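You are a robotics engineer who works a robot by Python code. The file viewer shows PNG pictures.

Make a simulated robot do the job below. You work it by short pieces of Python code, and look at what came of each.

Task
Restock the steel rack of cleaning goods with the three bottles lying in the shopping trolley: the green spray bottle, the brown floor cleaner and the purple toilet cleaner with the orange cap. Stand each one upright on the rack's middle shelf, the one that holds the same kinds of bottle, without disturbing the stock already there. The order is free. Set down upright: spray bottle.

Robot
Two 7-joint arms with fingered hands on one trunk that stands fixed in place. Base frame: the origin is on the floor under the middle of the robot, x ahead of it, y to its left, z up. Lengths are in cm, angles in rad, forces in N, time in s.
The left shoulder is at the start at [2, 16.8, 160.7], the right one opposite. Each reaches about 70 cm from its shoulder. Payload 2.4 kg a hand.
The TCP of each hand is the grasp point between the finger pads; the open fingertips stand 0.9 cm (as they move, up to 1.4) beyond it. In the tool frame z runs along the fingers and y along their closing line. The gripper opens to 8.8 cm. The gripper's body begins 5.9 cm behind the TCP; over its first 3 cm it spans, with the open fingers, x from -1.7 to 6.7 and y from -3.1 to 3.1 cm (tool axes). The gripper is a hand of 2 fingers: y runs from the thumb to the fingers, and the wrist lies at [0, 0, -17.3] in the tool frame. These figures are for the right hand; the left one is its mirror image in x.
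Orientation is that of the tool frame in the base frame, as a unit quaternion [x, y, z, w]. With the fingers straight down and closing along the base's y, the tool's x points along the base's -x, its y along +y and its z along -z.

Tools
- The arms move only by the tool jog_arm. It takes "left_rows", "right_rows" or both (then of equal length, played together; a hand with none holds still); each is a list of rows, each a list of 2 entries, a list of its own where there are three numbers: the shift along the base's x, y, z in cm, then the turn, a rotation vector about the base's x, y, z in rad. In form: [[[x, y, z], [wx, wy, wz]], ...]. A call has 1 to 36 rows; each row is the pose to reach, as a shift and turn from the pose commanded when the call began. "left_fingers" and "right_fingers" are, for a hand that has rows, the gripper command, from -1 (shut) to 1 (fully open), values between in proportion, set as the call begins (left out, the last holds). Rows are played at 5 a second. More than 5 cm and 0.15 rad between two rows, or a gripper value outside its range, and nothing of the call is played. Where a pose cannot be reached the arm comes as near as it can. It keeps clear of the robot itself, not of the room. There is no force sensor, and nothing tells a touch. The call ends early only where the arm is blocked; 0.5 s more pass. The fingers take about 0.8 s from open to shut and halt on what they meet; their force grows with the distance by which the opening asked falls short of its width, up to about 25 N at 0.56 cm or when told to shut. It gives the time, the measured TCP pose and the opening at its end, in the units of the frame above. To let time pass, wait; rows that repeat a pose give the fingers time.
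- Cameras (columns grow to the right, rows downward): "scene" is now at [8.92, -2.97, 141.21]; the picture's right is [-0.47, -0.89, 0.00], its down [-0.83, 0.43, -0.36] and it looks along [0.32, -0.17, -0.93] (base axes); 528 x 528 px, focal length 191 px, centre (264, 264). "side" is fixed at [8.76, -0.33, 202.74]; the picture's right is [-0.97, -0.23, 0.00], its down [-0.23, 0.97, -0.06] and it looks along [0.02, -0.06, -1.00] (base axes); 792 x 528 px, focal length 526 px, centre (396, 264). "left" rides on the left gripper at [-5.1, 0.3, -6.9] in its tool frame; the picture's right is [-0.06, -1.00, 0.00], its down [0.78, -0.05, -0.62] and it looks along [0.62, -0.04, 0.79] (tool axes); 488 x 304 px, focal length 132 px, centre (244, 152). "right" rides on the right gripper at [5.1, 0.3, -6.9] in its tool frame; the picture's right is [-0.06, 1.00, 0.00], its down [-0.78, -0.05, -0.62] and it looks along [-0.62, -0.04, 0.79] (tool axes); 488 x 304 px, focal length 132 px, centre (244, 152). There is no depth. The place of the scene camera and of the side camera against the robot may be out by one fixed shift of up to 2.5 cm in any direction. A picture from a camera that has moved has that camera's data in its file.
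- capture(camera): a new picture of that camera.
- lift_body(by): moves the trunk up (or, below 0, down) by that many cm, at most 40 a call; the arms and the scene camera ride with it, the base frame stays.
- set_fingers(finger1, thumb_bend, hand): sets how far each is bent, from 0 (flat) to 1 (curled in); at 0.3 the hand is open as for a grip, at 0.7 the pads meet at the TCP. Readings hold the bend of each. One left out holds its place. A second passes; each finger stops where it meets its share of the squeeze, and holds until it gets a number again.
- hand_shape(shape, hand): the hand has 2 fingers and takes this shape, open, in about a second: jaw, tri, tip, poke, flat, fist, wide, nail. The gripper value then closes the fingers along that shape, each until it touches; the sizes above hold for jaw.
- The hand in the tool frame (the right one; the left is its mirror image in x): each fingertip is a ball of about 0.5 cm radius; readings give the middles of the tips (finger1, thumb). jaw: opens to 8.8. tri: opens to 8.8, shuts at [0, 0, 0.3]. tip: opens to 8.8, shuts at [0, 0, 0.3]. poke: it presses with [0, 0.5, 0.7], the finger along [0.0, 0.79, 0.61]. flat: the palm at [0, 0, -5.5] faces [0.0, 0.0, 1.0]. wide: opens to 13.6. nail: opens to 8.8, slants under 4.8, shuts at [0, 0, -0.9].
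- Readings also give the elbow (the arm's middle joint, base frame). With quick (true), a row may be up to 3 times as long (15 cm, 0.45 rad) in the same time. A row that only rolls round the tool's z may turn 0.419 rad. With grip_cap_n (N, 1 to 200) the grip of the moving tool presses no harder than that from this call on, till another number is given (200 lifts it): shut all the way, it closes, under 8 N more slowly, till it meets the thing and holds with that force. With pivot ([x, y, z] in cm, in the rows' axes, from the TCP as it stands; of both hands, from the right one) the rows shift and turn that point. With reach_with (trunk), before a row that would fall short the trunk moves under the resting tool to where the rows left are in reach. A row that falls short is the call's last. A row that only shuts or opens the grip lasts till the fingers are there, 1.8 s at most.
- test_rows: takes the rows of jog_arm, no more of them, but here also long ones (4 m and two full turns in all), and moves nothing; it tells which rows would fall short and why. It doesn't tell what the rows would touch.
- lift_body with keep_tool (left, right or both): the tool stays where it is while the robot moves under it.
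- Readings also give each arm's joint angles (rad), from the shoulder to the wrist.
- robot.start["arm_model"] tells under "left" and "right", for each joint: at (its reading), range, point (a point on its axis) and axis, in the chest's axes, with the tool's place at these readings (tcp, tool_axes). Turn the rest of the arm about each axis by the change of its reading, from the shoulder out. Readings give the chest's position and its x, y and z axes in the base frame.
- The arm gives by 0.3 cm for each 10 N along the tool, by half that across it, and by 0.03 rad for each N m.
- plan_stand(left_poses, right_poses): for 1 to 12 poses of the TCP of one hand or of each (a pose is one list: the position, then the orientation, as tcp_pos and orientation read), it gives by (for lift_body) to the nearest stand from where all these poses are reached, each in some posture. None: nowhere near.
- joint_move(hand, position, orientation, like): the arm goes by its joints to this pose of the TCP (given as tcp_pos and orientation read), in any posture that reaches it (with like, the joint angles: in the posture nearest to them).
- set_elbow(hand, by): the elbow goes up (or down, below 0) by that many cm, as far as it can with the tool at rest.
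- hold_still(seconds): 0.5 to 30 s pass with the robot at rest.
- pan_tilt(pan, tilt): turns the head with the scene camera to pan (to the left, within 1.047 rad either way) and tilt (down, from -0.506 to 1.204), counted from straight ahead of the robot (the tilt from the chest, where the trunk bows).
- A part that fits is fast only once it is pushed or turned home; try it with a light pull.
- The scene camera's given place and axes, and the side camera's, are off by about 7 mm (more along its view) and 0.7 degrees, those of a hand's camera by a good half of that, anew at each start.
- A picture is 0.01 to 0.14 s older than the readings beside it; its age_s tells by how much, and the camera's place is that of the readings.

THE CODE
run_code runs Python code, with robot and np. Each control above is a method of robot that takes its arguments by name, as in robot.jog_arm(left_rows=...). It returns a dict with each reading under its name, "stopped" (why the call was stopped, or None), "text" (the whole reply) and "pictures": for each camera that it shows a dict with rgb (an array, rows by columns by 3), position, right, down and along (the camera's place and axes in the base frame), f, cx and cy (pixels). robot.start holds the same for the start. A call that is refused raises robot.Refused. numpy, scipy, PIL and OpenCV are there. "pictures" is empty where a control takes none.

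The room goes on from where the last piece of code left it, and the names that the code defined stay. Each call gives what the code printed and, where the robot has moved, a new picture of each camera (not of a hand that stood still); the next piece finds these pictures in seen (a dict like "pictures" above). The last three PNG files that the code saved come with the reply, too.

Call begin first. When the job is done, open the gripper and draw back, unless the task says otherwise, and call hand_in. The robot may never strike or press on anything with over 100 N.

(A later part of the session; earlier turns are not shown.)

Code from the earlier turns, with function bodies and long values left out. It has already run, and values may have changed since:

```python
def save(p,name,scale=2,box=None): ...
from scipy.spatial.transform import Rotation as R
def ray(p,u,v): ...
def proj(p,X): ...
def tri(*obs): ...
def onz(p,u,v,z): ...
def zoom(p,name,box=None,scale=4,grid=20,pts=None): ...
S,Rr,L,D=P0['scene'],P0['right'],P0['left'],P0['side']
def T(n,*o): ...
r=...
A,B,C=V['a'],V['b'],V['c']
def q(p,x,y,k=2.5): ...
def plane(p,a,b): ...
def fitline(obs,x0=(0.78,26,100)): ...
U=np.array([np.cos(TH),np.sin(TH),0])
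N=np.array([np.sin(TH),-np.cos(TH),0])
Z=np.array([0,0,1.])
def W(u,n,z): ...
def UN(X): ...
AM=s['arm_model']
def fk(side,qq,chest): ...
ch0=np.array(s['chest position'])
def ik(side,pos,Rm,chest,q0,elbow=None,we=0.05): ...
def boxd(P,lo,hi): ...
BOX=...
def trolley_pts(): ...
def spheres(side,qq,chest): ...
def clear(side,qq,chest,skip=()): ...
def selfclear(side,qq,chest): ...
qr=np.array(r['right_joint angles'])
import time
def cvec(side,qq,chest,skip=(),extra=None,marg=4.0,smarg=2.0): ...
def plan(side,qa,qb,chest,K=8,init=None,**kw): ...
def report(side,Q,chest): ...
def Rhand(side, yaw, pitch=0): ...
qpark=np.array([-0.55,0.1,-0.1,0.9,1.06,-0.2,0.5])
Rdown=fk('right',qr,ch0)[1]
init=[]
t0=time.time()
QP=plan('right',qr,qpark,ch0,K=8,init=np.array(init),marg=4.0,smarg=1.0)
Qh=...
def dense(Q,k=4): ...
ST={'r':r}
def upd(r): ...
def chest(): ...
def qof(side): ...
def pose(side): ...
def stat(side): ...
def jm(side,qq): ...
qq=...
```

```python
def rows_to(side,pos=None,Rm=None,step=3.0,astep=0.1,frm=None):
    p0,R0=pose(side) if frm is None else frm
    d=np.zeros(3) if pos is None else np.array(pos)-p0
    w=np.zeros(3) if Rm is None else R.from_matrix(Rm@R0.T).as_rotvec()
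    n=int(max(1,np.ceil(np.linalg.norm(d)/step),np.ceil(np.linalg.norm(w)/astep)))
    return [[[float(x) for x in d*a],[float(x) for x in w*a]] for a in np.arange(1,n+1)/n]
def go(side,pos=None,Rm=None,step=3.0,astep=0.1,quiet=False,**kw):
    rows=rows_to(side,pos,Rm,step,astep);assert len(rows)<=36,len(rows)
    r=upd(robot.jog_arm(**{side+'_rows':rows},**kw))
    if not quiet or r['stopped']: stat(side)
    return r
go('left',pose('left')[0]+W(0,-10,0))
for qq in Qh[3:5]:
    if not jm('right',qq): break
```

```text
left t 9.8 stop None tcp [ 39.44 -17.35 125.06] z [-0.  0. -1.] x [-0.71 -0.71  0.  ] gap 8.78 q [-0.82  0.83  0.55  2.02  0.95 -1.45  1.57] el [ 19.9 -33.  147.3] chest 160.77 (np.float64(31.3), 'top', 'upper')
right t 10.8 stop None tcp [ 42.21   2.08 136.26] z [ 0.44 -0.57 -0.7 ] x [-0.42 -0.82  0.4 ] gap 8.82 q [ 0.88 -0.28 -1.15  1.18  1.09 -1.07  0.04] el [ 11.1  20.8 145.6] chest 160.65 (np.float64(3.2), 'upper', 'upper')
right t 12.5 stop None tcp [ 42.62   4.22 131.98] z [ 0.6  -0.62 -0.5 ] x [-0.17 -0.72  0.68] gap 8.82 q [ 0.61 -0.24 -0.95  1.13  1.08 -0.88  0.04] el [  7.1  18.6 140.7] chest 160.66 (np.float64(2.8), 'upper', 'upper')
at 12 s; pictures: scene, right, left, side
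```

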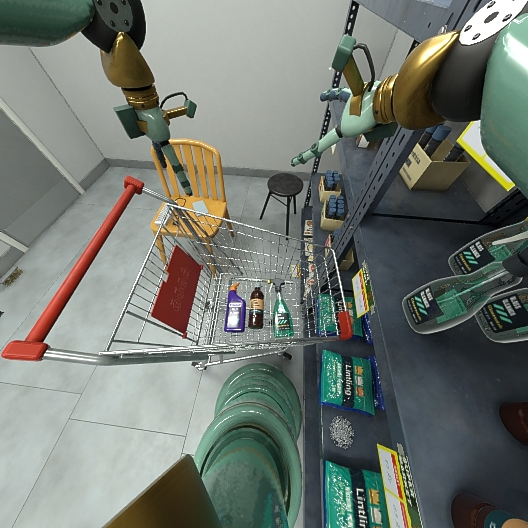

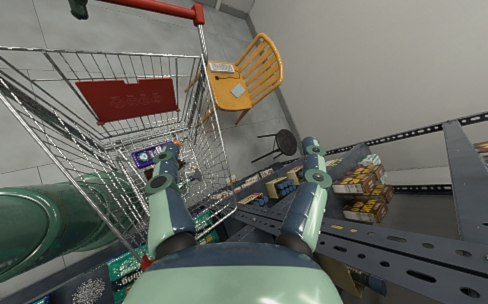

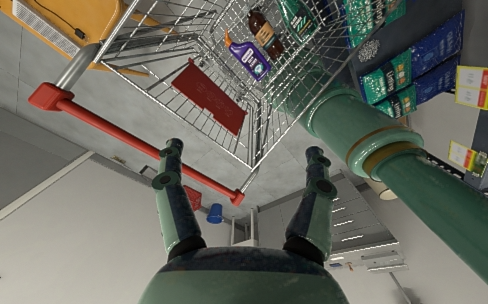

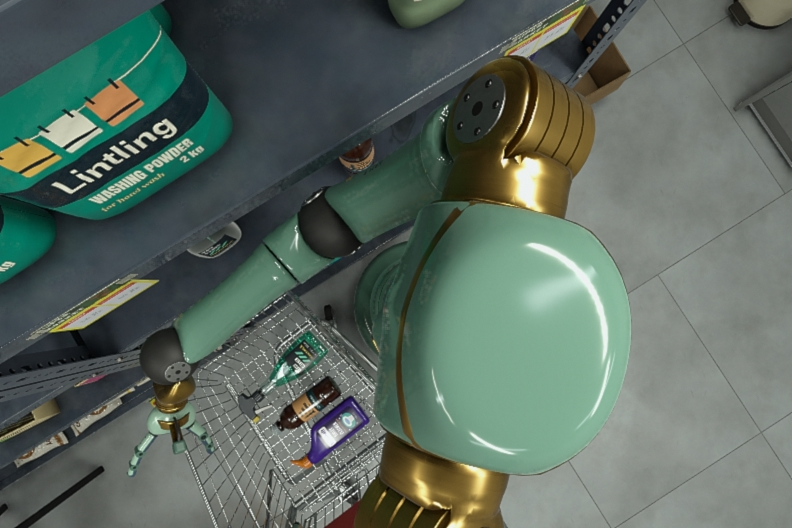

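```python
Q2=np.array([qof('right'),[0.35,-0.14,-0.82,1.1,1.06,-0.7,0.1],[0.1,0.0,-0.68,1.1,1.06,-0.5,0.2],[-0.2,0.1,-0.48,1.1,1.06,-0.45,0.3],[-0.5,0.18,-0.25,1.1,1.06,-0.4,0.4],[-0.7,0.25,0,0.9,1.06,-0.4,0.5]])
report('right',dense(Q2,2),chest())
for qq in Q2[1:]:
    if not jm('right',qq): break
```

```text
[ 0.61 -0.24 -0.95  1.13  1.08 -0.88  0.04] tcp [ 42.   4. 132.] el [  7.  18. 141.] wr [ 32.  15. 141.] z [ 0.6 -0.6 -0.5] 2.8 ('upper', 'upper') [2.1, -5.6]
[ 0.48 -0.19 -0.88  1.12  1.07 -0.79  0.07] tcp [ 41.   6. 127.] el [  4.  18. 138.] wr [ 29.  16. 136.] z [ 0.7 -0.6 -0.5] 3.5 ('upper', 'upper') [2.1, -5.3]
[ 0.35 -0.14 -0.82  1.1   1.06 -0.7   0.1 ] tcp [ 38.   8. 122.] el [  1.  17. 136.] wr [ 26.  17. 131.] z [ 0.7 -0.5 -0.5] 4.5 ('upper', 'upper') [2.1, -4.9]
[ 0.22 -0.07 -0.75  1.1   1.06 -0.6   0.15] tcp [ 34.  11. 117.] el [ -2.  16. 135.] wr [ 21.  18. 126.] z [ 0.7 -0.4 -0.5] 4.9 ('upper', 'fore') [2.4, -4.2]
[ 0.1   0.   -0.68  1.1   1.06 -0.5   0.2 ] tcp [ 29.  13. 112.] el [ -6.  15. 134.] wr [ 16.  18. 122.] z [ 0.8 -0.3 -0.6] 5.7 ('upper', 'fore') [2.9, -3.5]
[-0.05  0.05 -0.58  1.1   1.06 -0.47  0.25] tcp [ 22.  14. 107.] el [-10.  14. 134.] wr [ 10.  18. 118.] z [ 0.7 -0.3 -0.7] 7.1 ('upper', 'upper') [3.2, -2.8]
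[-0.2   0.1  -0.48  1.1   1.06 -0.45  0.3 ] tcp [ 14.  14. 103.] el [-13.  12. 134.] wr [  3.  17. 116.] z [ 0.6 -0.2 -0.7] 4.2 ('tagsM', 'hand') [3.6, -2.1]
[-0.35  0.14 -0.36  1.1   1.06 -0.43  0.35] tcp [  6.  13. 100.] el [-17.  10. 135.] wr [ -4.  16. 114.] z [ 0.6 -0.2 -0.8] 3.6 ('tagsM', 'hand') [1.4, -1.5]
[-0.5   0.18 -0.25  1.1   1.06 -0.4   0.4 ] tcp [-3. 13. 98.] el [-21.   9. 136.] wr [-11.  15. 113.] z [ 0.4 -0.1 -0.9] 4.4 ('tagsM', 'hand') [-0.9, -0.7]
[-0.6   0.21 -0.12  1.    1.06 -0.4   0.45] tcp [-14.  12.  97.] el [-23.   8. 137.] wr [-19.  14. 113.] z [ 0.3 -0.1 -1. ] 5.5 ('tagsM', 'hand') [5.3, -0.1]
[-0.7   0.25  0.    0.9   1.06 -0.4   0.5 ] tcp [-25.  10.  97.] el [-26.   7. 139.] wr [-27.  12. 114.] z [ 0.1 -0.1 -1. ] 7.5 ('tagsM', 'hand') [6.5, 0.6]
right t 13.6 stop None tcp [ 37.91   8.07 121.97] z [ 0.7  -0.51 -0.5 ] x [ 0.16 -0.57  0.81] gap 8.82 q [ 0.34 -0.13 -0.82  1.13  1.04 -0.7   0.13] el [  1.   16.8 136.2] chest 160.63 (np.float64(4.6), 'upper', 'upper')
right t 14.8 stop None tcp [ 29.15  12.96 112.03] z [ 0.76 -0.3  -0.58] x [ 0.49 -0.33  0.81] gap 8.82 q [ 0.09  0.01 -0.68  1.13  1.03 -0.5   0.23] el [ -6.1  15.2 134.1] chest 160.63 (np.float64(5.9), 'upper', 'fore')
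right t 16.5 stop None tcp [ 14.42  13.42 102.99] z [ 0.64 -0.2  -0.74] x [ 0.75 -0.02  0.66] gap 8.82 q [-0.21  0.1  -0.49  1.11  1.05 -0.44  0.31] el [-13.5  12.  133.7] chest 160.42 (np.float64(4.3), 'tagsM', 'hand')
Traceback (most recent call last):
  File "code13", line 5, in <module>
    if not jm('right',qq): break
           ~~^^^^^^^^^^^^
  File "code11", line 13, in jm
    r=upd(robot.joint_move(hand=side,position=[float(x) for x in t],orientation=[float(x) for x in R.from_matrix(Rm).as_quat()],like=[float(x) for x in qq]))
          ~~~~~~~~~~~~~~~~^^^^^^^^^^^^^^^^^^^^^^^^^^^^^^^^^^^^^^^^^^^^^^^^^^^^^^^^^^^^^^^^^^^^^^^^^^^^^^^^^^^^^^^^^^^^^^^^^^^^^^^^^^^^^^^^^^^^^^^^^^^^^^^^^^
Refused: it found no way there; nothing moved
at 17 s; pictures: scene, right, side
```

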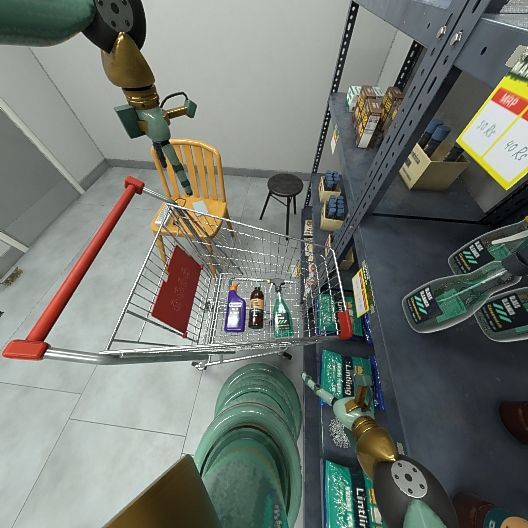

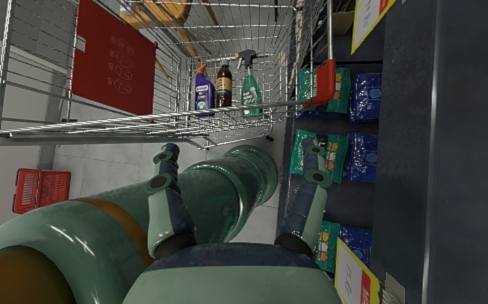

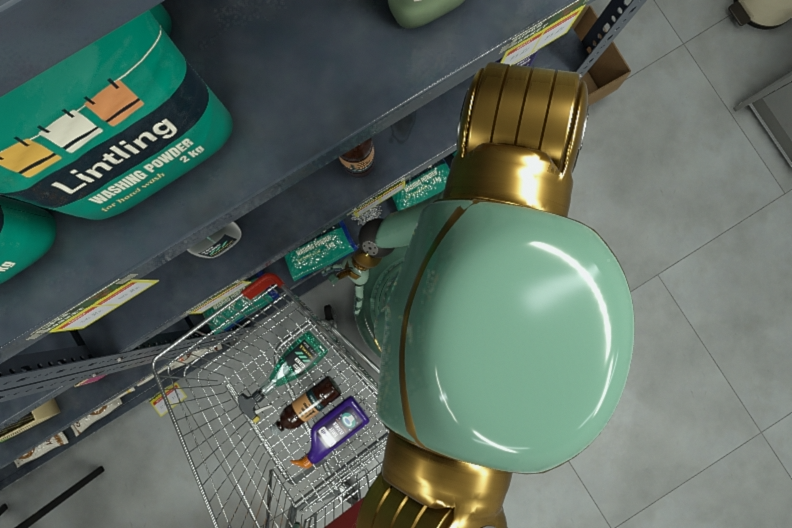

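```python
print(ST['r']['chest position'],ST['r']['chest axes'],ST['r']['trunk travel left (down, up)'])
RP=[robot.capture(camera='right')['pictures']['right']]
zoom(RP[0],'a.png',scale=3.2)
r=upd(robot.jog_arm(right_rows=[[[0,0,0],[0,0,0]]],right_fingers=-0.8));stat('right')
Q3=np.array([qof('right'),[-0.35,0.17,-0.38,1.2,1.06,-0.35,0.35],[-0.55,0.24,-0.25,1.2,1.06,-0.3,0.4],[-0.72,0.27,0,1.0,1.06,-0.3,0.5]])
report('right',dense(Q3,2),chest())
```

```text
[0.14, 0.15, 160.42] [[1.0, 0.0, -0.0003], [0.0, 1.0, -0.0014], [0.0003, 0.0014, 1.0]] [-83.5, 1.5]
right t 18.5 stop None tcp [ 14.45  13.44 103.  ] z [ 0.65 -0.2  -0.74] x [ 0.75 -0.02  0.66] gap 0.9 q [-0.21  0.1  -0.49  1.11  1.05 -0.44  0.31] el [-13.5  12.  133.7] chest 160.42 (np.float64(4.3), 'tagsM', 'hand')
[-0.21  0.1  -0.49  1.11  1.05 -0.44  0.31] tcp [ 14.  13. 103.] el [-14.  12. 133.] wr [  3.  17. 116.] z [ 0.6 -0.2 -0.7] 4.3 ('tagsM', 'hand') [3.7, -2.1]
[-0.28  0.14 -0.43  1.16  1.06 -0.4   0.33] tcp [ 11.  15. 102.] el [-16.  11. 134.] wr [  0.  17. 115.] z [ 0.6 -0.1 -0.8] 2.8 ('tagsM', 'hand') [4.4, -1.6]
[-0.35  0.17 -0.38  1.2   1.06 -0.35  0.35] tcp [  8.  16. 102.] el [-18.  11. 134.] wr [ -3.  17. 115.] z [ 0.6 -0.1 -0.8] 1.7 ('tagsM', 'hand') [4.7, -1.2]
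[-0.45  0.21 -0.32  1.2   1.06 -0.32  0.38] tcp [  2.  16. 100.] el [-20.  10. 135.] wr [ -8.  16. 115.] z [ 0.6 -0.  -0.8] 0.8 ('tagsM', 'hand') [2.5, -0.6]
[-0.55  0.24 -0.25  1.2   1.06 -0.3   0.4 ] tcp [-4. 16. 99.] el [-23.   9. 136.] wr [-13.  16. 115.] z [ 0.5  0.  -0.9] 1.0 ('tagsM', 'hand') [2.4, -0.0]
[-0.64  0.26 -0.12  1.1   1.06 -0.3   0.45] tcp [-14.  15.  98.] el [-25.   8. 138.] wr [-19.  15. 114.] z [ 0.3  0.  -1. ] 1.7 ('tagsM', 'hand') [6.5, 0.4]
[-0.72  0.27  0.    1.    1.06 -0.3   0.5 ] tcp [-24.  14.  98.] el [-26.   8. 139.] wr [-26.  14. 115.] z [ 0.1  0.  -1. ] 3.3 ('tagsM', 'hand') [6.9, 0.8]
at 19 s; pictures: scene, right, side, a.png
```

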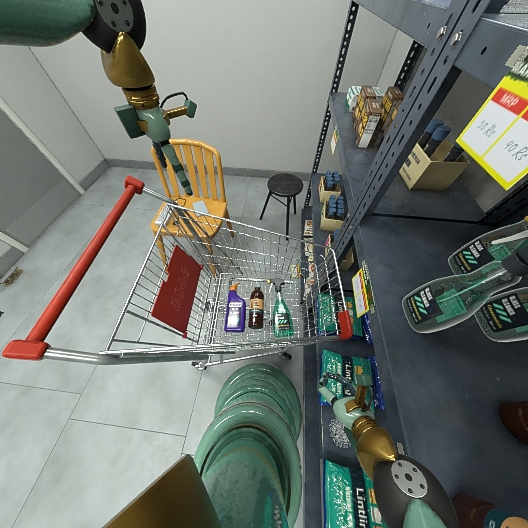

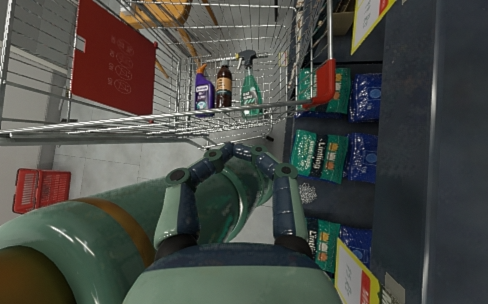

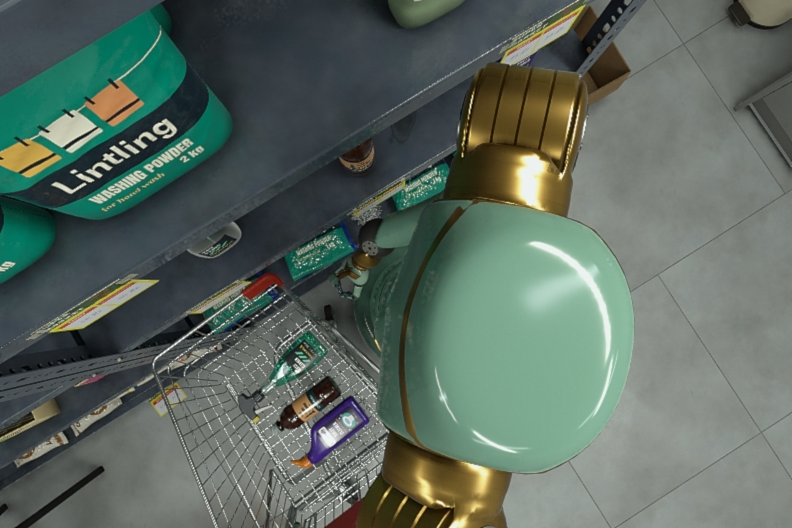

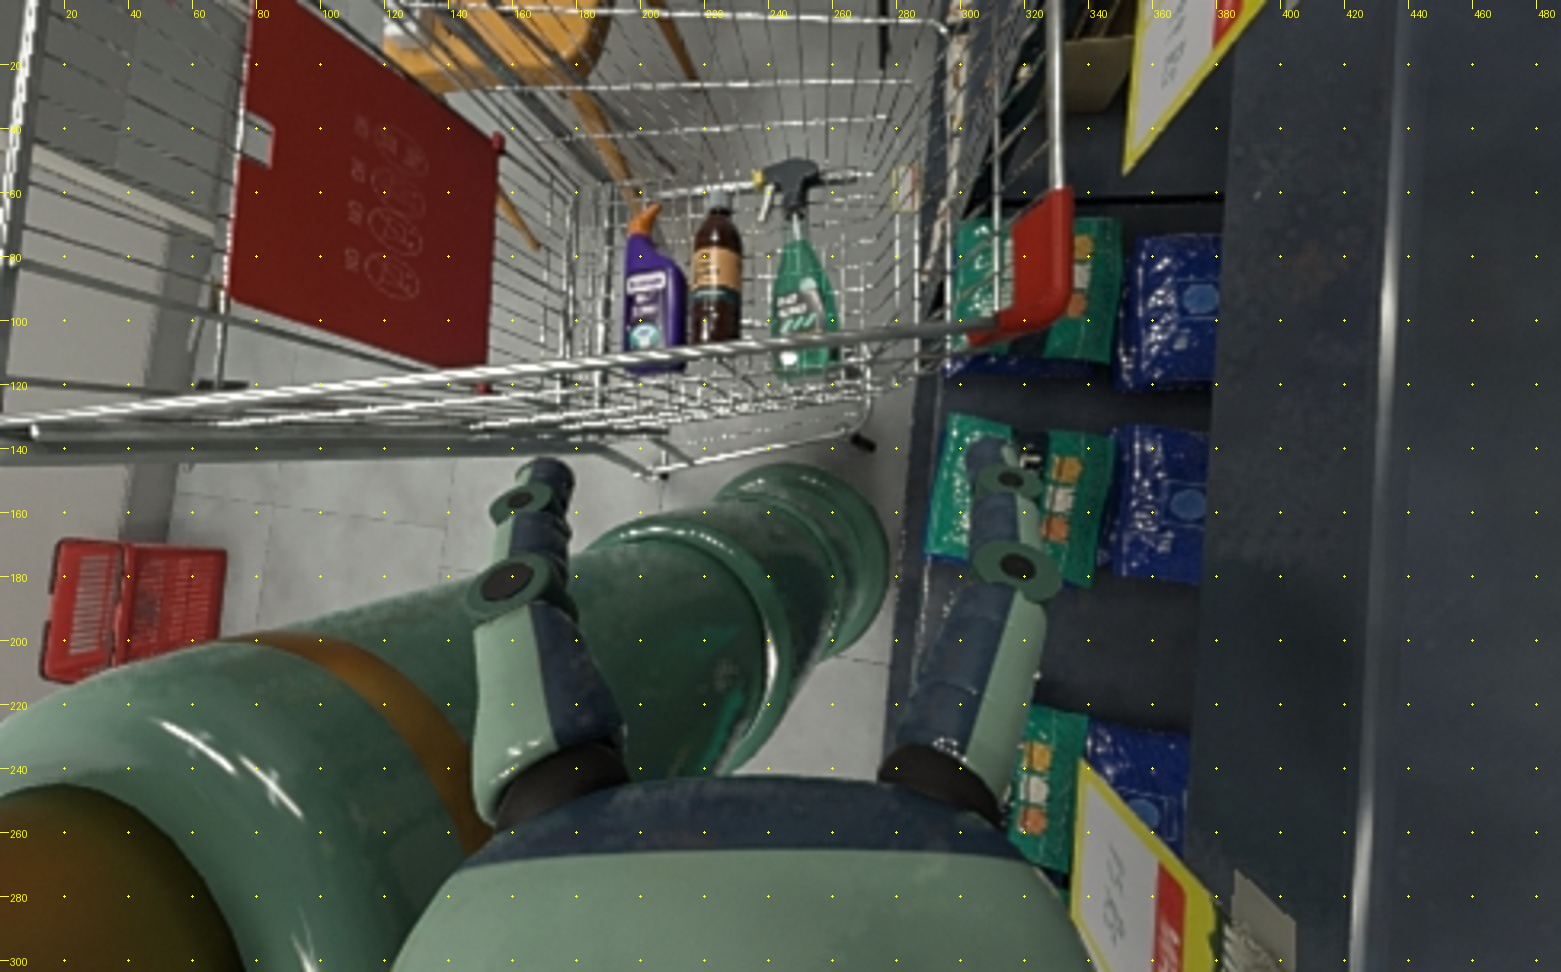

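```python
H=RP[0]
print('mid top edge (hand cams)',fitline([(H,438,5),(H,431.5,140),(H,424,300),(Rr,160,50),(Rr,190,75),(Rr,275,143),(L,449,138),(L,462,10)]))
print('mid top edge (H+L)',fitline([(H,438,5),(H,431.5,140),(H,424,300),(L,449,138),(L,462,10)]))
print('mid low edge',fitline([(H,385,20),(H,372,260),(L,432,80),(L,432,20),(L,432,140)],(0.78,26,96)))
print('tag1',UN(T('',(H,352,54),(Rr,244,106))),'tag2',UN(T('',(H,337,237),(Rr,167,38),(L,409,92))))
print('red end',UN(T('',(H,331,59),(Rr,253,105))))
for qq in Q3[1:]:
    if not jm('right',qq): break
```

```text
mid top edge (hand cams) (array([ 0.8 , 27.4 , 98.98]), array([ 0.04,  0.15,  0.26, -0.02, -0.12,  0.14,  0.01, -0.46]))
mid top edge (H+L) (array([ 0.78, 71.24, 53.27]), array([ 0.06,  0.02, -0.05,  0.08, -0.11]))
mid low edge (array([  0.79,  22.2 , 100.93]), array([ 0.04, -0.04, -0.  , -0.02,  0.02]))
 [40.32  3.09 89.74] [0.46 0.46]
 [ 21.2  -15.5   90.38] [0.59 0.76 0.42]
tag1 [30.69 26.33 89.74] tag2 [ 4.02 25.95 90.38]
 [42.03  6.2  84.41] [0.29 0.29]
red end [34.11 25.34 84.41]
right t 19.6 stop None tcp [  8.16  16.08 101.85] z [ 0.63 -0.06 -0.77] x [0.77 0.1  0.63] gap 1.0 q [-0.35  0.18 -0.4   1.19  1.1  -0.33  0.34] el [-17.9  11.5 134.6] chest 160.42 (np.float64(1.6), 'tagsM', 'hand')
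right t 20.5 stop None tcp [-4.46 15.7  99.27] z [ 0.47  0.   -0.88] x [0.85 0.24 0.46] gap 1.0 q [-0.54  0.27 -0.3   1.19  1.1  -0.27  0.41] el [-22.8   9.8 136.8] chest 160.65 (np.float64(1.1), 'tagsM', 'hand')
right t 21.6 stop None tcp [-24.18  13.92  97.79] z [ 0.12  0.01 -0.99] x [0.84 0.52 0.11] gap 1.0 q [-0.72  0.29 -0.04  0.99  1.1  -0.28  0.5 ] el [-26.7   7.9 139.5] chest 160.64 (np.float64(3.6), 'tagsM', 'hand')
at 22 s; pictures: scene, right, side
```

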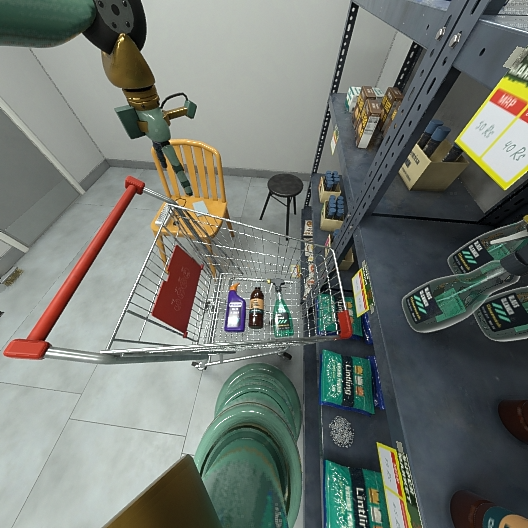

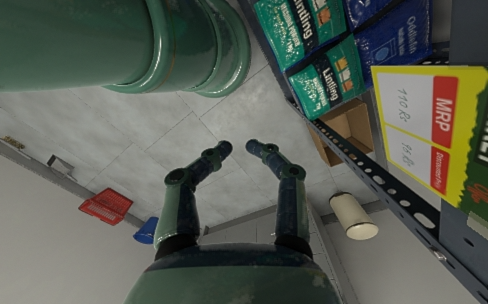

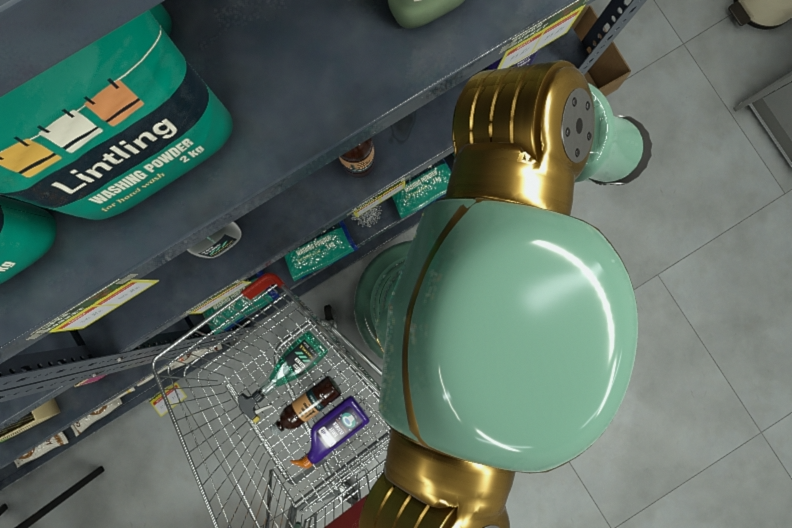

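```python
BOX['tagsM']=([-40,24.5,88],[50,27,99])
def Rtop(side,ang=0,tilt=0):
    # fingers down, camera toward bottle top; ang: bottle axis turned from +u toward -n
    a=U*np.cos(ang)-N*np.sin(ang);z=-Z*np.cos(tilt)+a*np.sin(tilt);up=a*np.cos(tilt)+Z*np.sin(tilt)
    x=up if side=='right' else -up
    return np.array([x,np.cross(z,x),z]).T
rng=np.random.default_rng(0)
def sols(side,pos,Rm,ch,n=14,elbow=None):
    out=[];rg=np.array(AM[side]['range'])
    for i in range(n):
        q0=rng.uniform(rg[:,0],rg[:,1])*0.8;q0[:4]=[0.3,0.5,rng.uniform(-1,1),1.3]
        qq,e=ik(side,pos,Rm,ch,q0,elbow=elbow,we=0.01)
        if e<0.2 and all(np.abs(qq-o).max()>0.5 for o in out): out.append(qq)
    return out
for nm,pos,Rm,dz,el in[('purple',(37,-14,60),Rtop('left'),-42,(28,-25,100)),('spray',(38,6,62),Rtop('left'),-42,(28,-15,100)),
   ('spray gap',(43,35,110),Rhand('left',0),-25,(35,-10,115)),('spray pre',(43,18,112),Rhand('left',0),-25,(30,-25,115)),('brown gap',(11.3,33.5,110),Rhand('left',0),-25,(30,0,115)),('brown pre',(17,22,112),Rhand('left',-0.4),-25,(30,-10,115))]:
    ch=ch0+[0,0,dz];print(nm);report('left',sols('left',W(*pos),Rm,ch,elbow=W(*el)),ch)
```

```text
purple
[ 0.24 -0.08  1.41  1.04  2.84  1.03 -2.03] tcp [ 37. -14.  60.] el [19. -6. 92.] wr [ 37. -14.  77.] z [-0. -0. -1.] -2.6 ('trolley', 'fore') [4.3, -2.8]
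[-0.03  0.82 -0.83  1.04  1.   -0.6   2.47] tcp [ 37. -14.  60.] el [ 27. -23.  99.] wr [ 37. -14.  77.] z [ 0. -0. -1.] 2.0 ('trolley', 'hand') [11.3, 4.0]
[-0.02  0.83 -0.85  1.04 -2.14  0.59 -0.66] tcp [ 37. -14.  60.] el [ 27. -23.  99.] wr [ 37. -14.  77.] z [ 0.  0. -1.] 2.0 ('trolley', 'hand') [11.4, 4.1]
[ 0.73  0.79 -2.41  1.04  1.17 -0.06 -2.98] tcp [ 37. -14.  60.] el [ 35. -15. 102.] wr [ 37. -14.  77.] z [ 0.  0. -1.] 2.0 ('trolley', 'hand') [12.1, 4.3]
[-0.22  0.43  0.08  1.04  0.56 -0.92  2.01] tcp [ 37. -14.  60.] el [ 20. -20.  94.] wr [ 37. -14.  77.] z [-0. -0. -1.] -0.6 ('trolley', 'upper') [8.3, 1.4]
spray
[ 0.43  0.49 -1.06  0.89  0.84 -0.88  2.75] tcp [38.  6. 62.] el [ 29. -10.  97.] wr [38.  6. 79.] z [ 0.  0. -1.] 3.2 ('trolley', 'hand') [9.0, 1.4]
[ 0.28 -0.13  0.6   0.89  2.84  1.08 -1.2 ] tcp [38.  6. 62.] el [19. -2. 93.] wr [38.  6. 79.] z [-0. -0. -1.] -1.2 ('trolley', 'fore') [3.7, -3.7]
[ 0.42  0.49 -1.04  0.89 -2.31  0.88 -0.4 ] tcp [38.  6. 62.] el [ 29. -10.  97.] wr [38.  6. 79.] z [ 0.  0. -1.] 3.2 ('trolley', 'hand') [9.0, 1.3]
spray gap
[ 0.68  0.38 -0.8   0.99  2.72 -0.45 -0.46] tcp [ 43.  35. 110.] el [ 32.  -4. 117.] wr [ 43.  18. 110.] z [ 0.  1. -0.] 0.1 ('sprayF', 'hand') [9.0, 0.9]
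[ 0.76  0.43 -1.01  0.99 -0.04  0.43  2.45] tcp [ 43.  35. 110.] el [ 33.  -4. 118.] wr [ 43.  18. 110.] z [ 0.  1. -0.] 0.1 ('sprayF', 'hand') [9.6, 1.4]
spray pre
[ 0.11  0.79 -0.37  1.64 -0.6   0.49  2.92] tcp [ 43.  18. 112.] el [ 30. -20. 116.] wr [ 43.   1. 112.] z [ 0.  1. -0.] 11.2 ('postL', 'hand') [11.6, 4.1]
[ 0.11  0.79 -0.37  1.64  2.55 -0.49 -0.22] tcp [ 43.  18. 112.] el [ 30. -20. 116.] wr [ 43.   1. 112.] z [ 0.  1. -0.] 11.2 ('postL', 'hand') [11.6, 4.1]
[ 0.39  1.03 -0.88  1.64 -2.84 -0.44 -0.91] tcp [ 43.  18. 112.] el [ 34. -21. 122.] wr [ 43.   1. 112.] z [0. 1. 0.] 11.2 ('postL', 'hand') [13.3, 5.7]
[ 0.04  0.46  0.03  1.64 -1.22  0.79 -2.98] tcp [ 43.  18. 112.] el [ 25. -16. 112.] wr [ 43.   1. 112.] z [ 0.  1. -0.] 11.2 ('postL', 'hand') [8.8, 1.6]
brown gap
[ 0.33  0.23 -1.28  1.78 -1.04 -0.52  2.98] tcp [ 11.  34. 110.] el [ 23.  -6. 111.] wr [ 11.  16. 110.] z [-0.  1. -0.] 3.1 ('brownF', 'hand') [5.7, -1.5]
[-0.13 -0.07 -0.74  1.78 -2.84  0.17 -2.  ] tcp [ 11.  34. 110.] el [ 10.  -9. 109.] wr [ 11.  16. 110.] z [-0.  1.  0.] 3.1 ('brownF', 'hand') [-1.5, -4.6]
[ 0.74  0.25 -1.73  1.78  2.15  0.88  0.18] tcp [ 11.  34. 110.] el [ 29.  -1. 116.] wr [ 11.  16. 110.] z [-0.  1. -0.] 3.1 ('brownF', 'hand') [7.5, -0.7]
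brown pre
[ 0.37  0.81 -1.21  2.1  -2.52 -0.11 -1.57] tcp [ 17.  22. 112.] el [ 32. -17. 117.] wr [ 24.   6. 112.] z [-0.4  0.9 -0. ] 7.5 ('sprayF', 'hand') [11.6, 4.0]
[ 0.07  0.67 -0.83  2.1  -1.24  0.24 -2.98] tcp [ 17.  22. 112.] el [ 27. -19. 113.] wr [ 24.   6. 112.] z [-0.4  0.9 -0. ] 7.5 ('sprayF', 'hand') [10.1, 2.8]
[ 0.25  0.77 -1.06  2.1  -0.41  0.1   2.55] tcp [ 17.  22. 112.] el [ 30. -18. 116.] wr [ 24.   6. 112.] z [-0.4  0.9 -0. ] 7.5 ('sprayF', 'hand') [11.1, 3.6]
[ 0.18  0.74 -0.97  2.1   2.27 -0.14 -0.15] tcp [ 17.  22. 112.] el [ 29. -18. 115.] wr [ 24.   6. 112.] z [-0.4  0.9 -0. ] 7.5 ('sprayF', 'hand') [10.8, 3.4]
[ 0.26  0.77 -1.07  2.1   2.84 -0.09 -0.69] tcp [ 17.  22. 112.] el [ 30. -18. 116.] wr [ 24.   6. 112.] z [-0.4  0.9 -0. ] 7.5 ('sprayF', 'hand') [11.2, 3.7]
[ 0.42  0.82 -1.27  2.1   0.88  0.14  1.33] tcp [ 17.  22. 112.] el [ 33. -17. 118.] wr [ 24.   6. 112.] z [-0.4  0.9  0. ] 7.5 ('sprayF', 'hand') [11.8, 4.1]
at 22 s; pictures: none, as the robot has not moved
```

```python
r=upd(robot.lift_body(by=-12));stat('left');stat('right');print(r['chest position'],r['chest axes'])
ch=chest()
for pos,yaw,pit in[((-21,21,108),0,0),((-15,22,106),0.6,0),((-18,20,104),0.5,0.0)]:
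    qq,e=ik('right',W(*pos),Rhand('right',yaw,pit),ch,[-0.85,-0.1,0.3,1.5,0,0.9,1.8],elbow=W(-27,0,125),we=0.01);print(e);report('right',[qq],ch)
```

```text
left t 23.6 stop None tcp [ 39.2  -17.38 113.29] z [-0.  0. -1.] x [-0.71 -0.71  0.  ] gap 8.78 q [-0.63  0.61  0.61  2.02  0.8  -1.67  1.39] el [ 17.8 -30.  130.2] chest 148.68 (np.float64(25.9), 'trolley', 'hand')
right t 23.6 stop None tcp [-24.01  13.89  85.75] z [ 0.13  0.01 -0.99] x [0.84 0.52 0.12] gap 1.0 q [-0.72  0.27  0.01  0.99  1.11 -0.3   0.43] el [-26.2   7.8 127.2] chest 148.68 (np.float64(5.9), 'tagsM', 'hand')
[-0.03, 0.07, 148.68] [[1.0, 0.0, -0.0016], [0.0, 1.0, -0.0006], [0.0016, 0.0006, 1.0]]
0.0007765268847053353
[-1.01  0.08 -0.08  1.42  0.93  1.33  1.23] tcp [-21.  21. 108.] el [-27.  -1. 132.] wr [-21.   4. 108.] z [-0.  1.  0.] 7.7 ('mid', 'hand') [5.8, -0.3]
0.00041655228909591246
[-0.91  0.03  0.19  1.26  0.09  1.19  1.71] tcp [-15.  22. 106.] el [-26.   0. 130.] wr [-25.   8. 106.] z [0.6 0.8 0. ] 4.6 ('mid', 'hand') [5.2, -0.8]
0.00014093602755666307
[-0.85  0.05  0.14  1.02  0.23  1.36  1.66] tcp [-18.  20. 104.] el [-25.   1. 129.] wr [-26.   5. 104.] z [0.5 0.9 0. ] 3.6 ('mid', 'hand') [5.2, -0.9]
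at 24 s; pictures: scene, right, left, side
```

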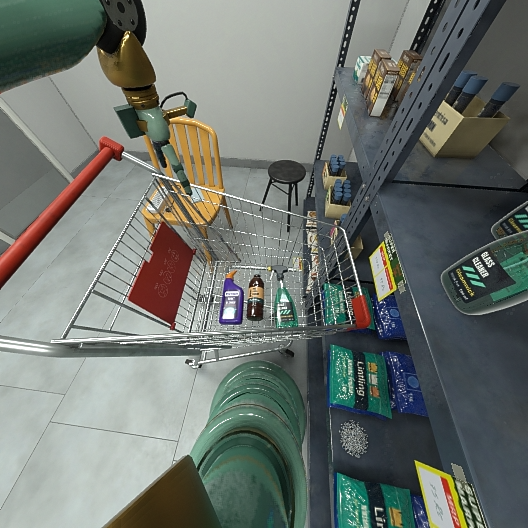

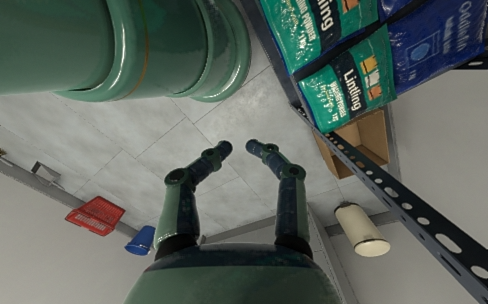

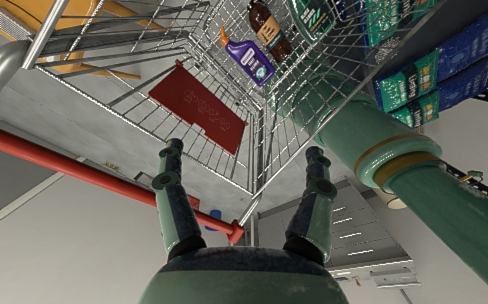

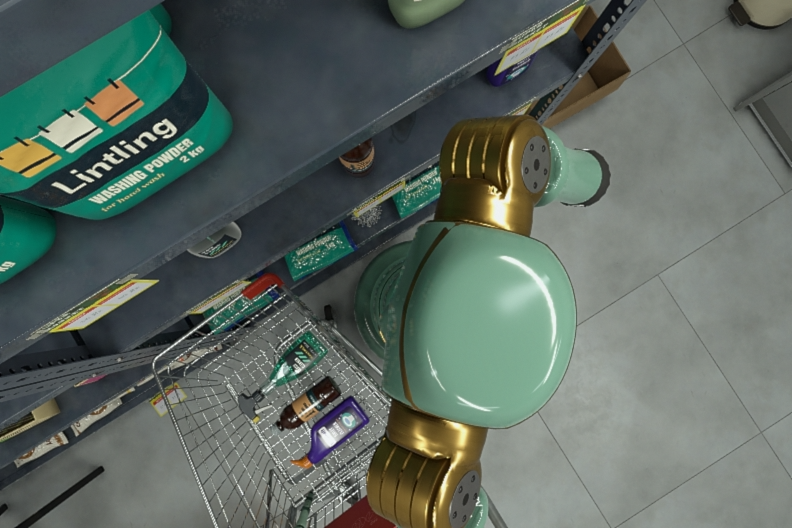

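```python
def minclear(side,Q,ch,k=6,**kw):
    D_=dense(np.array(Q),k);c=min((clear(side,x,ch,**kw) for x in D_),key=lambda t:t[0]);sc=min(selfclear(side,x,ch)[0] for x in D_)
    return c,sc
qa,_=ik('right',W(-24,13,94),Rhand('right',0.2,0.95),ch,[-0.9,0.1,0,1.3,0.9,0.4,1.0],elbow=W(-29,0,128),we=0.01)
qb,_=ik('right',W(-21,20,107),Rhand('right',0.0,0),ch,[-1.0,0.08,-0.08,1.42,0.93,1.33,1.23],elbow=W(-27,-1,132),we=0.01)
report('right',dense(np.array([qof('right'),qa,qb]),3),ch)
print(minclear('right',[qof('right'),qa,qb],ch))
```

```text
[-0.72  0.27  0.01  0.99  1.11 -0.3   0.43] tcp [-24.  14.  86.] el [-27.   7. 127.] wr [-26.  14. 103.] z [ 0.1  0.  -1. ] 5.9 ('tagsM', 'hand') [7.0, 0.8]
[-0.83  0.22 -0.    1.1   1.09 -0.06  0.69] tcp [-24.  13.  87.] el [-27.   5. 129.] wr [-26.  10. 104.] z [ 0.1  0.2 -1. ] 6.7 ('tagsM', 'hand') [6.8, 0.6]
[-0.94  0.17 -0.02  1.21  1.07  0.18  0.94] tcp [-24.  13.  90.] el [-28.   2. 131.] wr [-26.   6. 106.] z [ 0.1  0.4 -0.9] 8.1 ('tagsM', 'hand') [6.6, 0.4]
[-1.05  0.13 -0.03  1.32  1.05  0.42  1.2 ] tcp [-24.  13.  94.] el [-29.   0. 133.] wr [-26.   3. 108.] z [ 0.1  0.6 -0.8] 8.6 ('upper', 'upper') [6.4, 0.3]
[-1.02  0.11 -0.05  1.33  1.    0.74  1.22] tcp [-23.  17.  97.] el [-28.  -0. 132.] wr [-24.   3. 108.] z [ 0.1  0.8 -0.6] 5.9 ('tagsM', 'hand') [6.1, 0.0]
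[-1.    0.08 -0.07  1.33  0.95  1.05  1.24] tcp [-22.  19. 102.] el [-27.  -0. 132.] wr [-23.   3. 107.] z [ 0.1  0.9 -0.3] 4.7 ('tagsM', 'hand') [5.8, -0.3]
[-0.98  0.06 -0.09  1.34  0.91  1.37  1.26] tcp [-21.  20. 107.] el [-27.  -1. 131.] wr [-21.   3. 107.] z [ 0.  1. -0.] 7.4 ('mid', 'hand') [5.5, -0.6]
((np.float64(4.7), 'tagsM', 'hand'), np.float64(5.5))
at 24 s; pictures: none, as the robot has not moved
```

```python
def cap(c): return robot.capture(camera=c)['pictures'][c]
if jm('right',qa) and jm('right',qb):
    go('right',W(-21,20,107),Rhand('right',0),right_fingers=0.6)
    H1=cap('right')
    go('right',W(-21,20,115),Rhand('right',0))
    H2=cap('right')
    zoom(H1,'a.png',scale=3.2);zoom(H2,'b.png',scale=3.2)
```

```text
right t 25.0 stop None tcp [-24.16  12.88  94.11] z [ 0.12  0.57 -0.81] x [0.16 0.8  0.58] gap 1.0 q [-1.05  0.14 -0.04  1.31  1.03  0.43  1.23] el [-28.6   0.4 133.2] chest 148.63 (np.float64(8.5), 'upper', 'upper')
right t 27.2 stop None tcp [-21.09  19.99 106.81] z [-0.  1.  0.] x [ 0. -0.  1.] gap 1.0 q [-0.98  0.04 -0.06  1.33  0.89  1.36  1.28] el [-25.9  -0.6 130.9] chest 148.66 (np.float64(7.4), 'mid', 'hand')
right t 27.8 stop None tcp [-20.85  19.95 107.13] z [0. 1. 0.] x [ 0. -0.  1.] gap 6.01 q [-0.98  0.05 -0.06  1.34  0.88  1.36  1.28] el [-26.2  -0.4 131.4] chest 148.66 (np.float64(7.5), 'mid', 'hand')
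right t 29.1 stop None tcp [-21.16  19.98 115.  ] z [-0.    1.   -0.01] x [-0.01  0.01  1.  ] gap 7.02 q [-1.16  0.46 -0.45  1.8   1.28  1.65  0.95] el [-33.7   5.8 136.6] chest 148.72 (np.float64(8.6), 'upper', 'upper')
at 29 s; pictures: scene, right, side, a.png, b.png
```

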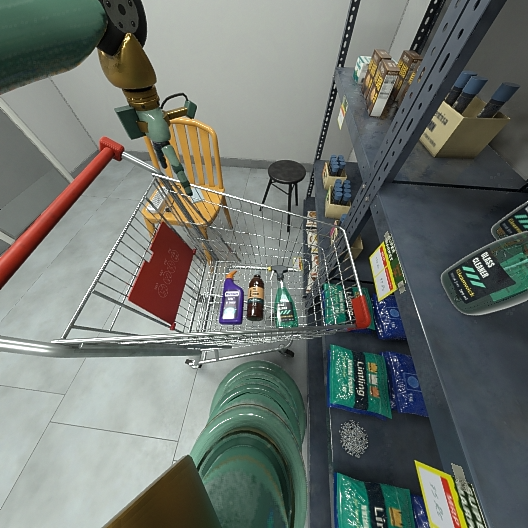

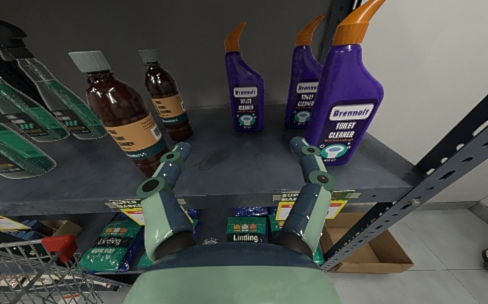

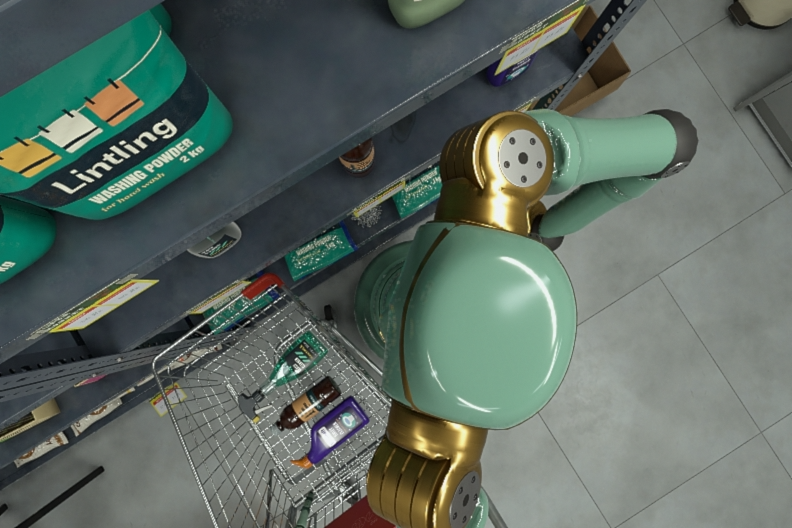

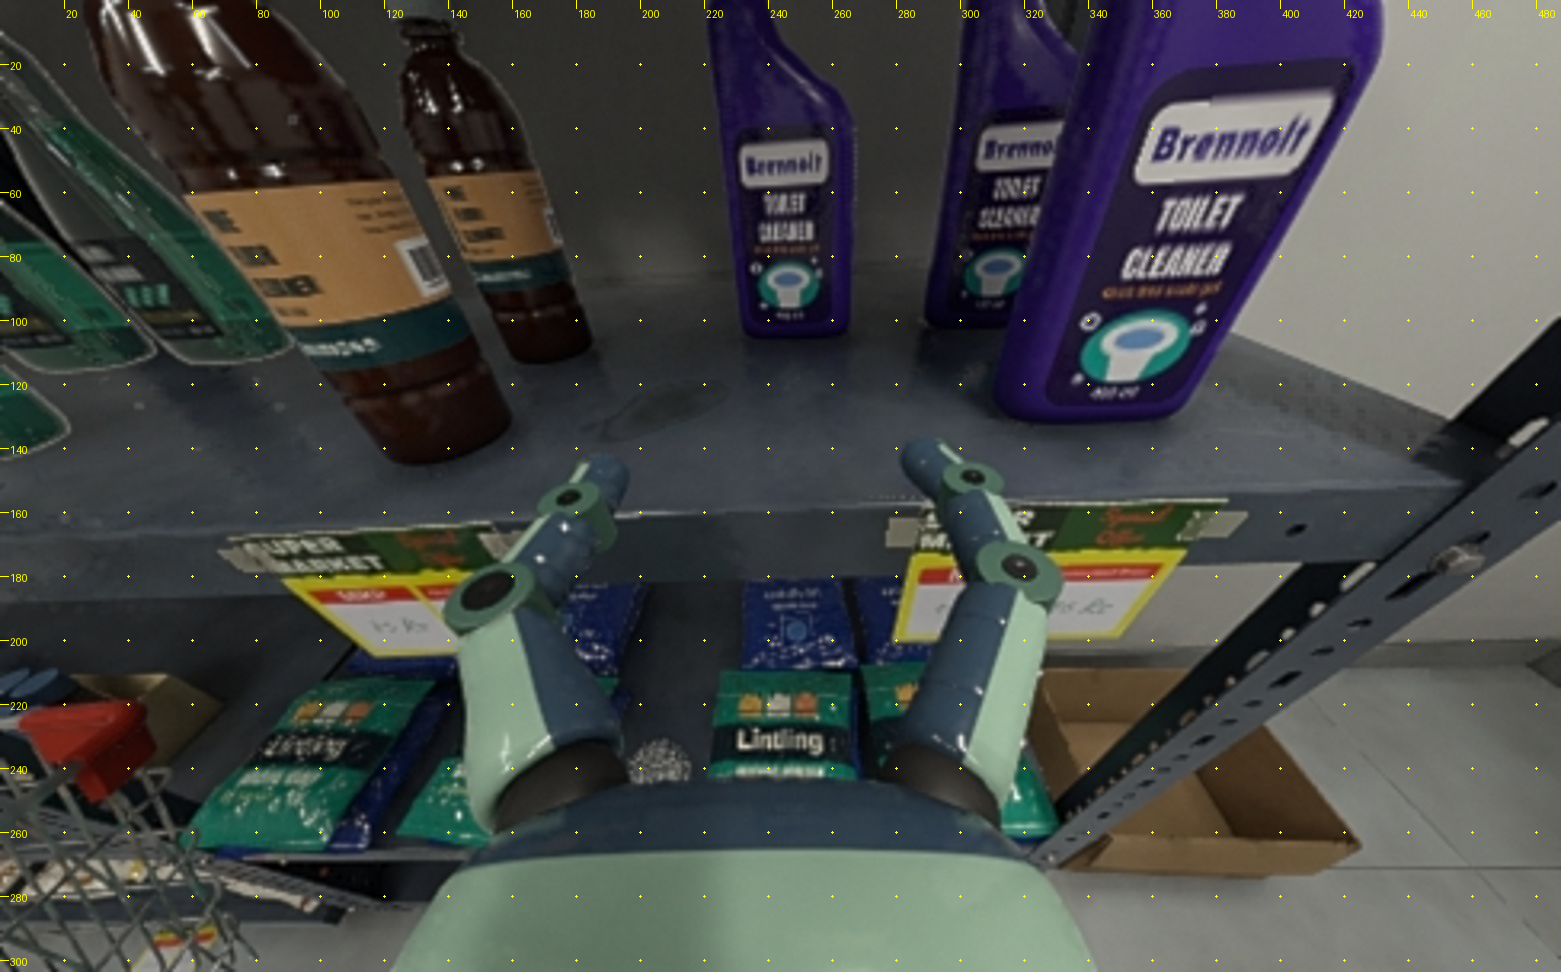

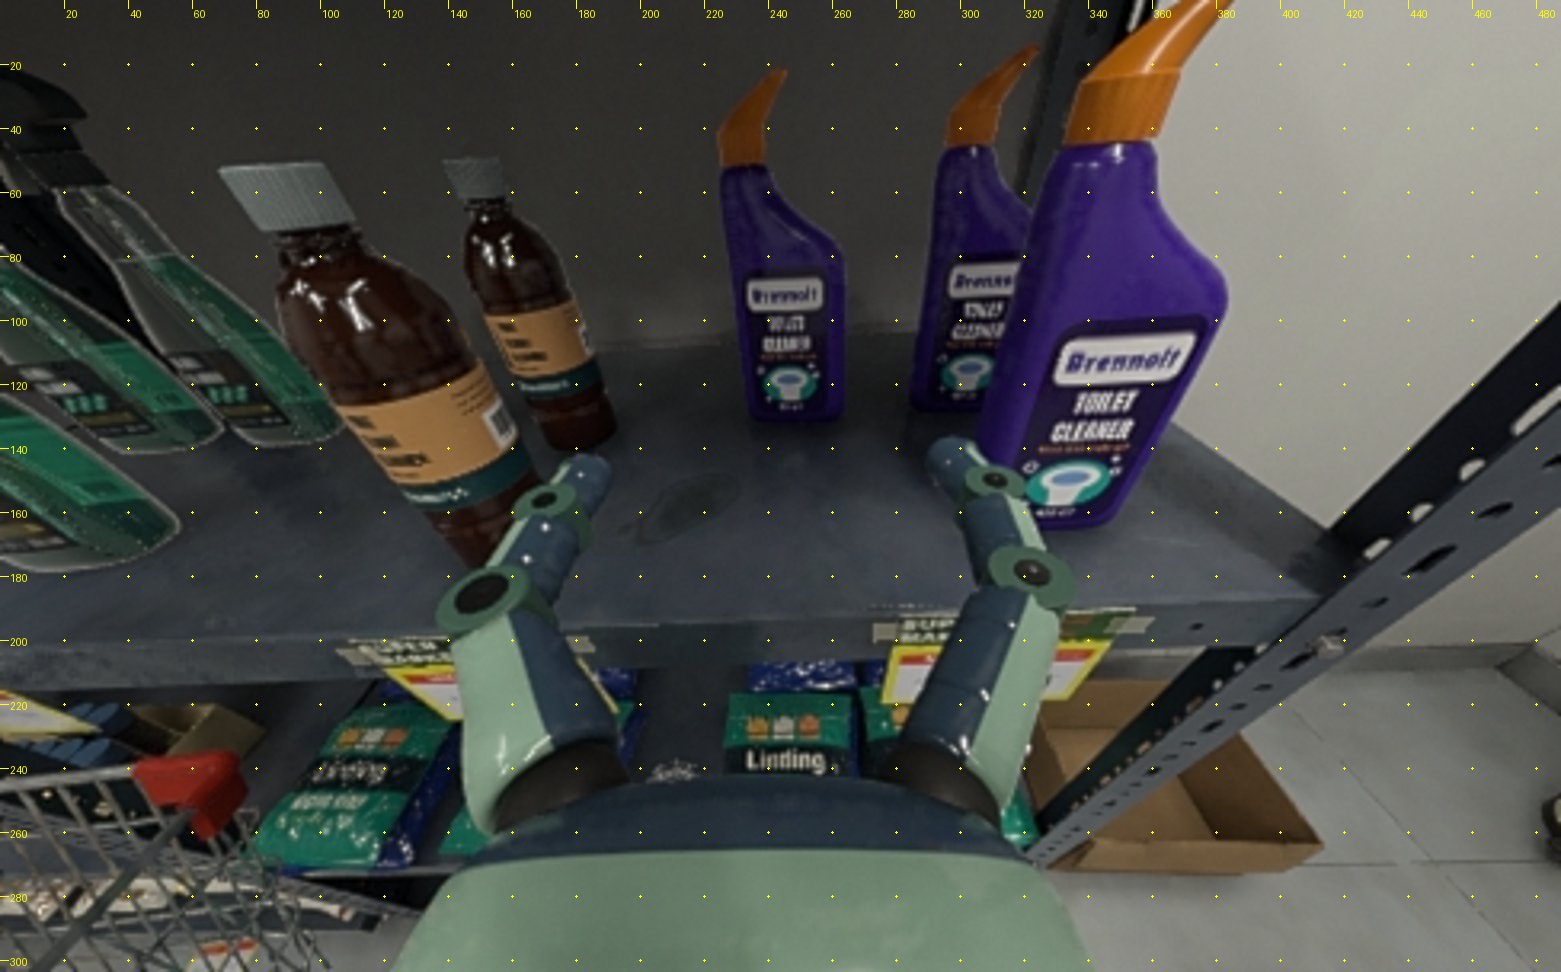

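```python
k=3.2
def q3(p,x,y): return (p,x/3.2,y/3.2)
e1=[q3(H1,20,540),q3(H1,700,512),q3(H1,1400,486)];e2=[q3(H2,20,649),q3(H2,700,622),q3(H2,1280,598)]
print('H1+H2',fitline(e1+e2))
print('all right',fitline(e1+e2+[(H,438,5),(H,431.5,140),(H,424,300),(Rr,160,50),(Rr,190,75),(Rr,275,143)]))
print('low edge',fitline([q3(H1,20,606),q3(H1,700,581),q3(H1,1300,562),q3(H2,20,692),q3(H2,700,665),q3(H2,1200,646),(H,385,20),(H,372,260)],(0.78,26,96)))
def TU(n,*o):
    X,r=tri(*o);print(n,UN(X),r);return X
TU('stain',q3(H1,665,407),q3(H2,690,507))
TU('hole',q3(H1,1297,529),q3(H2,1197,626))
TU('purple back base mid',q3(H1,795,337),q3(H2,797,421))
TU('purple front base R',q3(H1,1165,418),q3(H2,1098,527))
TU('purple logo back',q3(H1,790,278),q3(H2,791,379))
TU('purple logo front',q3(H1,1138,338),q3(H2,1072,478))
TU('brown back base',q3(H1,540,362),q3(H2,572,450))
TU('brown front cap',q3(H2,272,166),q(B,663,630),q(S,882,452))
TU('purple back tip',q3(H2,783,71),q(S,1277,308))
TU('tag corner',q3(H1,893,640),q3(H2,882,702))
```

```text
H1+H2 (array([  0.78,  26.71, 100.39]), array([ 0.02, -0.04,  0.02, -0.01,  0.02, -0.01]))
all right (array([ 0.79, 26.99, 99.62]), array([-0.49, -0.31, -0.02, -0.46, -0.04,  0.23,  0.33,  0.39,  0.44, -0.15, -0.2 ,  0.25]))
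low edge (array([ 0.79, 26.53, 95.64]), array([-0.31, -0.2 ,  0.03, -0.4 , -0.15,  0.06,  0.5 ,  0.47]))
stain [-13.57  35.61 100.92] [0.1 0.1]
hole [-42.97  26.68  97.86] [0.06 0.06]
purple back base mid [-21.48  47.37 100.53] [0.11 0.11]
purple front base R [-39.5   31.85 100.72] [0.04 0.04]
purple logo back [-21.22  46.38 105.12] [0.05 0.05]
purple logo front [-36.25  31.61 104.97] [0.13 0.13]
brown back base [ -1.75  44.39 100.8 ] [0.05 0.05]
brown front cap [ -1.94  32.55 120.42] [0.92 0.42 0.54]
purple back tip [-21.56  46.57 123.25] [0.45 0.45]
tag corner [-26.16  26.66  90.1 ] [0.08 0.08]
at 29 s; pictures: none, as the robot has not moved
```

```python
ch=chest()
print(minclear('right',[qof('right'),qa],ch))
jm('right',qa)
ql1,e=ik('left',W(38,-6,104),Rtop('left'),ch,[-0.1,0.7,-0.5,1.5,0.9,-1.0,2.4],elbow=W(27,-25,128),we=0.01);print(e)
report('left',dense(np.array([qof('left'),ql1]),4),ch)
```

```text
((np.float64(4.3), 'tagsM', 'hand'), np.float64(6.4))
right t 31.0 stop None tcp [-24.12  13.02  93.97] z [ 0.12  0.57 -0.81] x [0.16 0.8  0.58] gap 7.02 q [-1.05  0.15 -0.05  1.31  1.06  0.44  1.21] el [-28.3   0.8 132.8] chest 148.56 (np.float64(8.6), 'upper', 'upper')
0.0002898620718655896
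[-0.63  0.61  0.62  2.02  0.81 -1.67  1.39] tcp [ 39. -17. 114.] el [ 17. -30. 130.] wr [ 39. -17. 131.] z [ 0.  0. -1.] 26.1 ('trolley', 'hand') [10.5, 3.8]
[-0.53  0.66  0.41  1.96  0.79 -1.58  1.7 ] tcp [ 39. -13. 111.] el [ 19. -29. 130.] wr [ 39. -14. 128.] z [-0.  0. -1.] 25.9 ('trolley', 'hand') [10.7, 3.9]
[-0.44  0.71  0.2   1.89  0.77 -1.49  2.02] tcp [ 39. -10. 108.] el [ 21. -28. 129.] wr [ 39. -10. 126.] z [-0.  0. -1.] 24.5 ('trolley', 'hand') [10.9, 4.1]
[-0.34  0.77 -0.01  1.82  0.75 -1.39  2.33] tcp [ 38.  -7. 106.] el [ 23. -27. 130.] wr [ 39.  -8. 123.] z [-0.  0. -1.] 23.1 ('trolley', 'hand') [11.2, 4.3]
[-0.25  0.82 -0.21  1.75  0.73 -1.3   2.65] tcp [ 38.  -6. 104.] el [ 25. -26. 130.] wr [ 38.  -6. 121.] z [-0. -0. -1.] 21.7 ('trolley', 'hand') [11.5, 4.5]
at 31 s; pictures: scene, right, side
```

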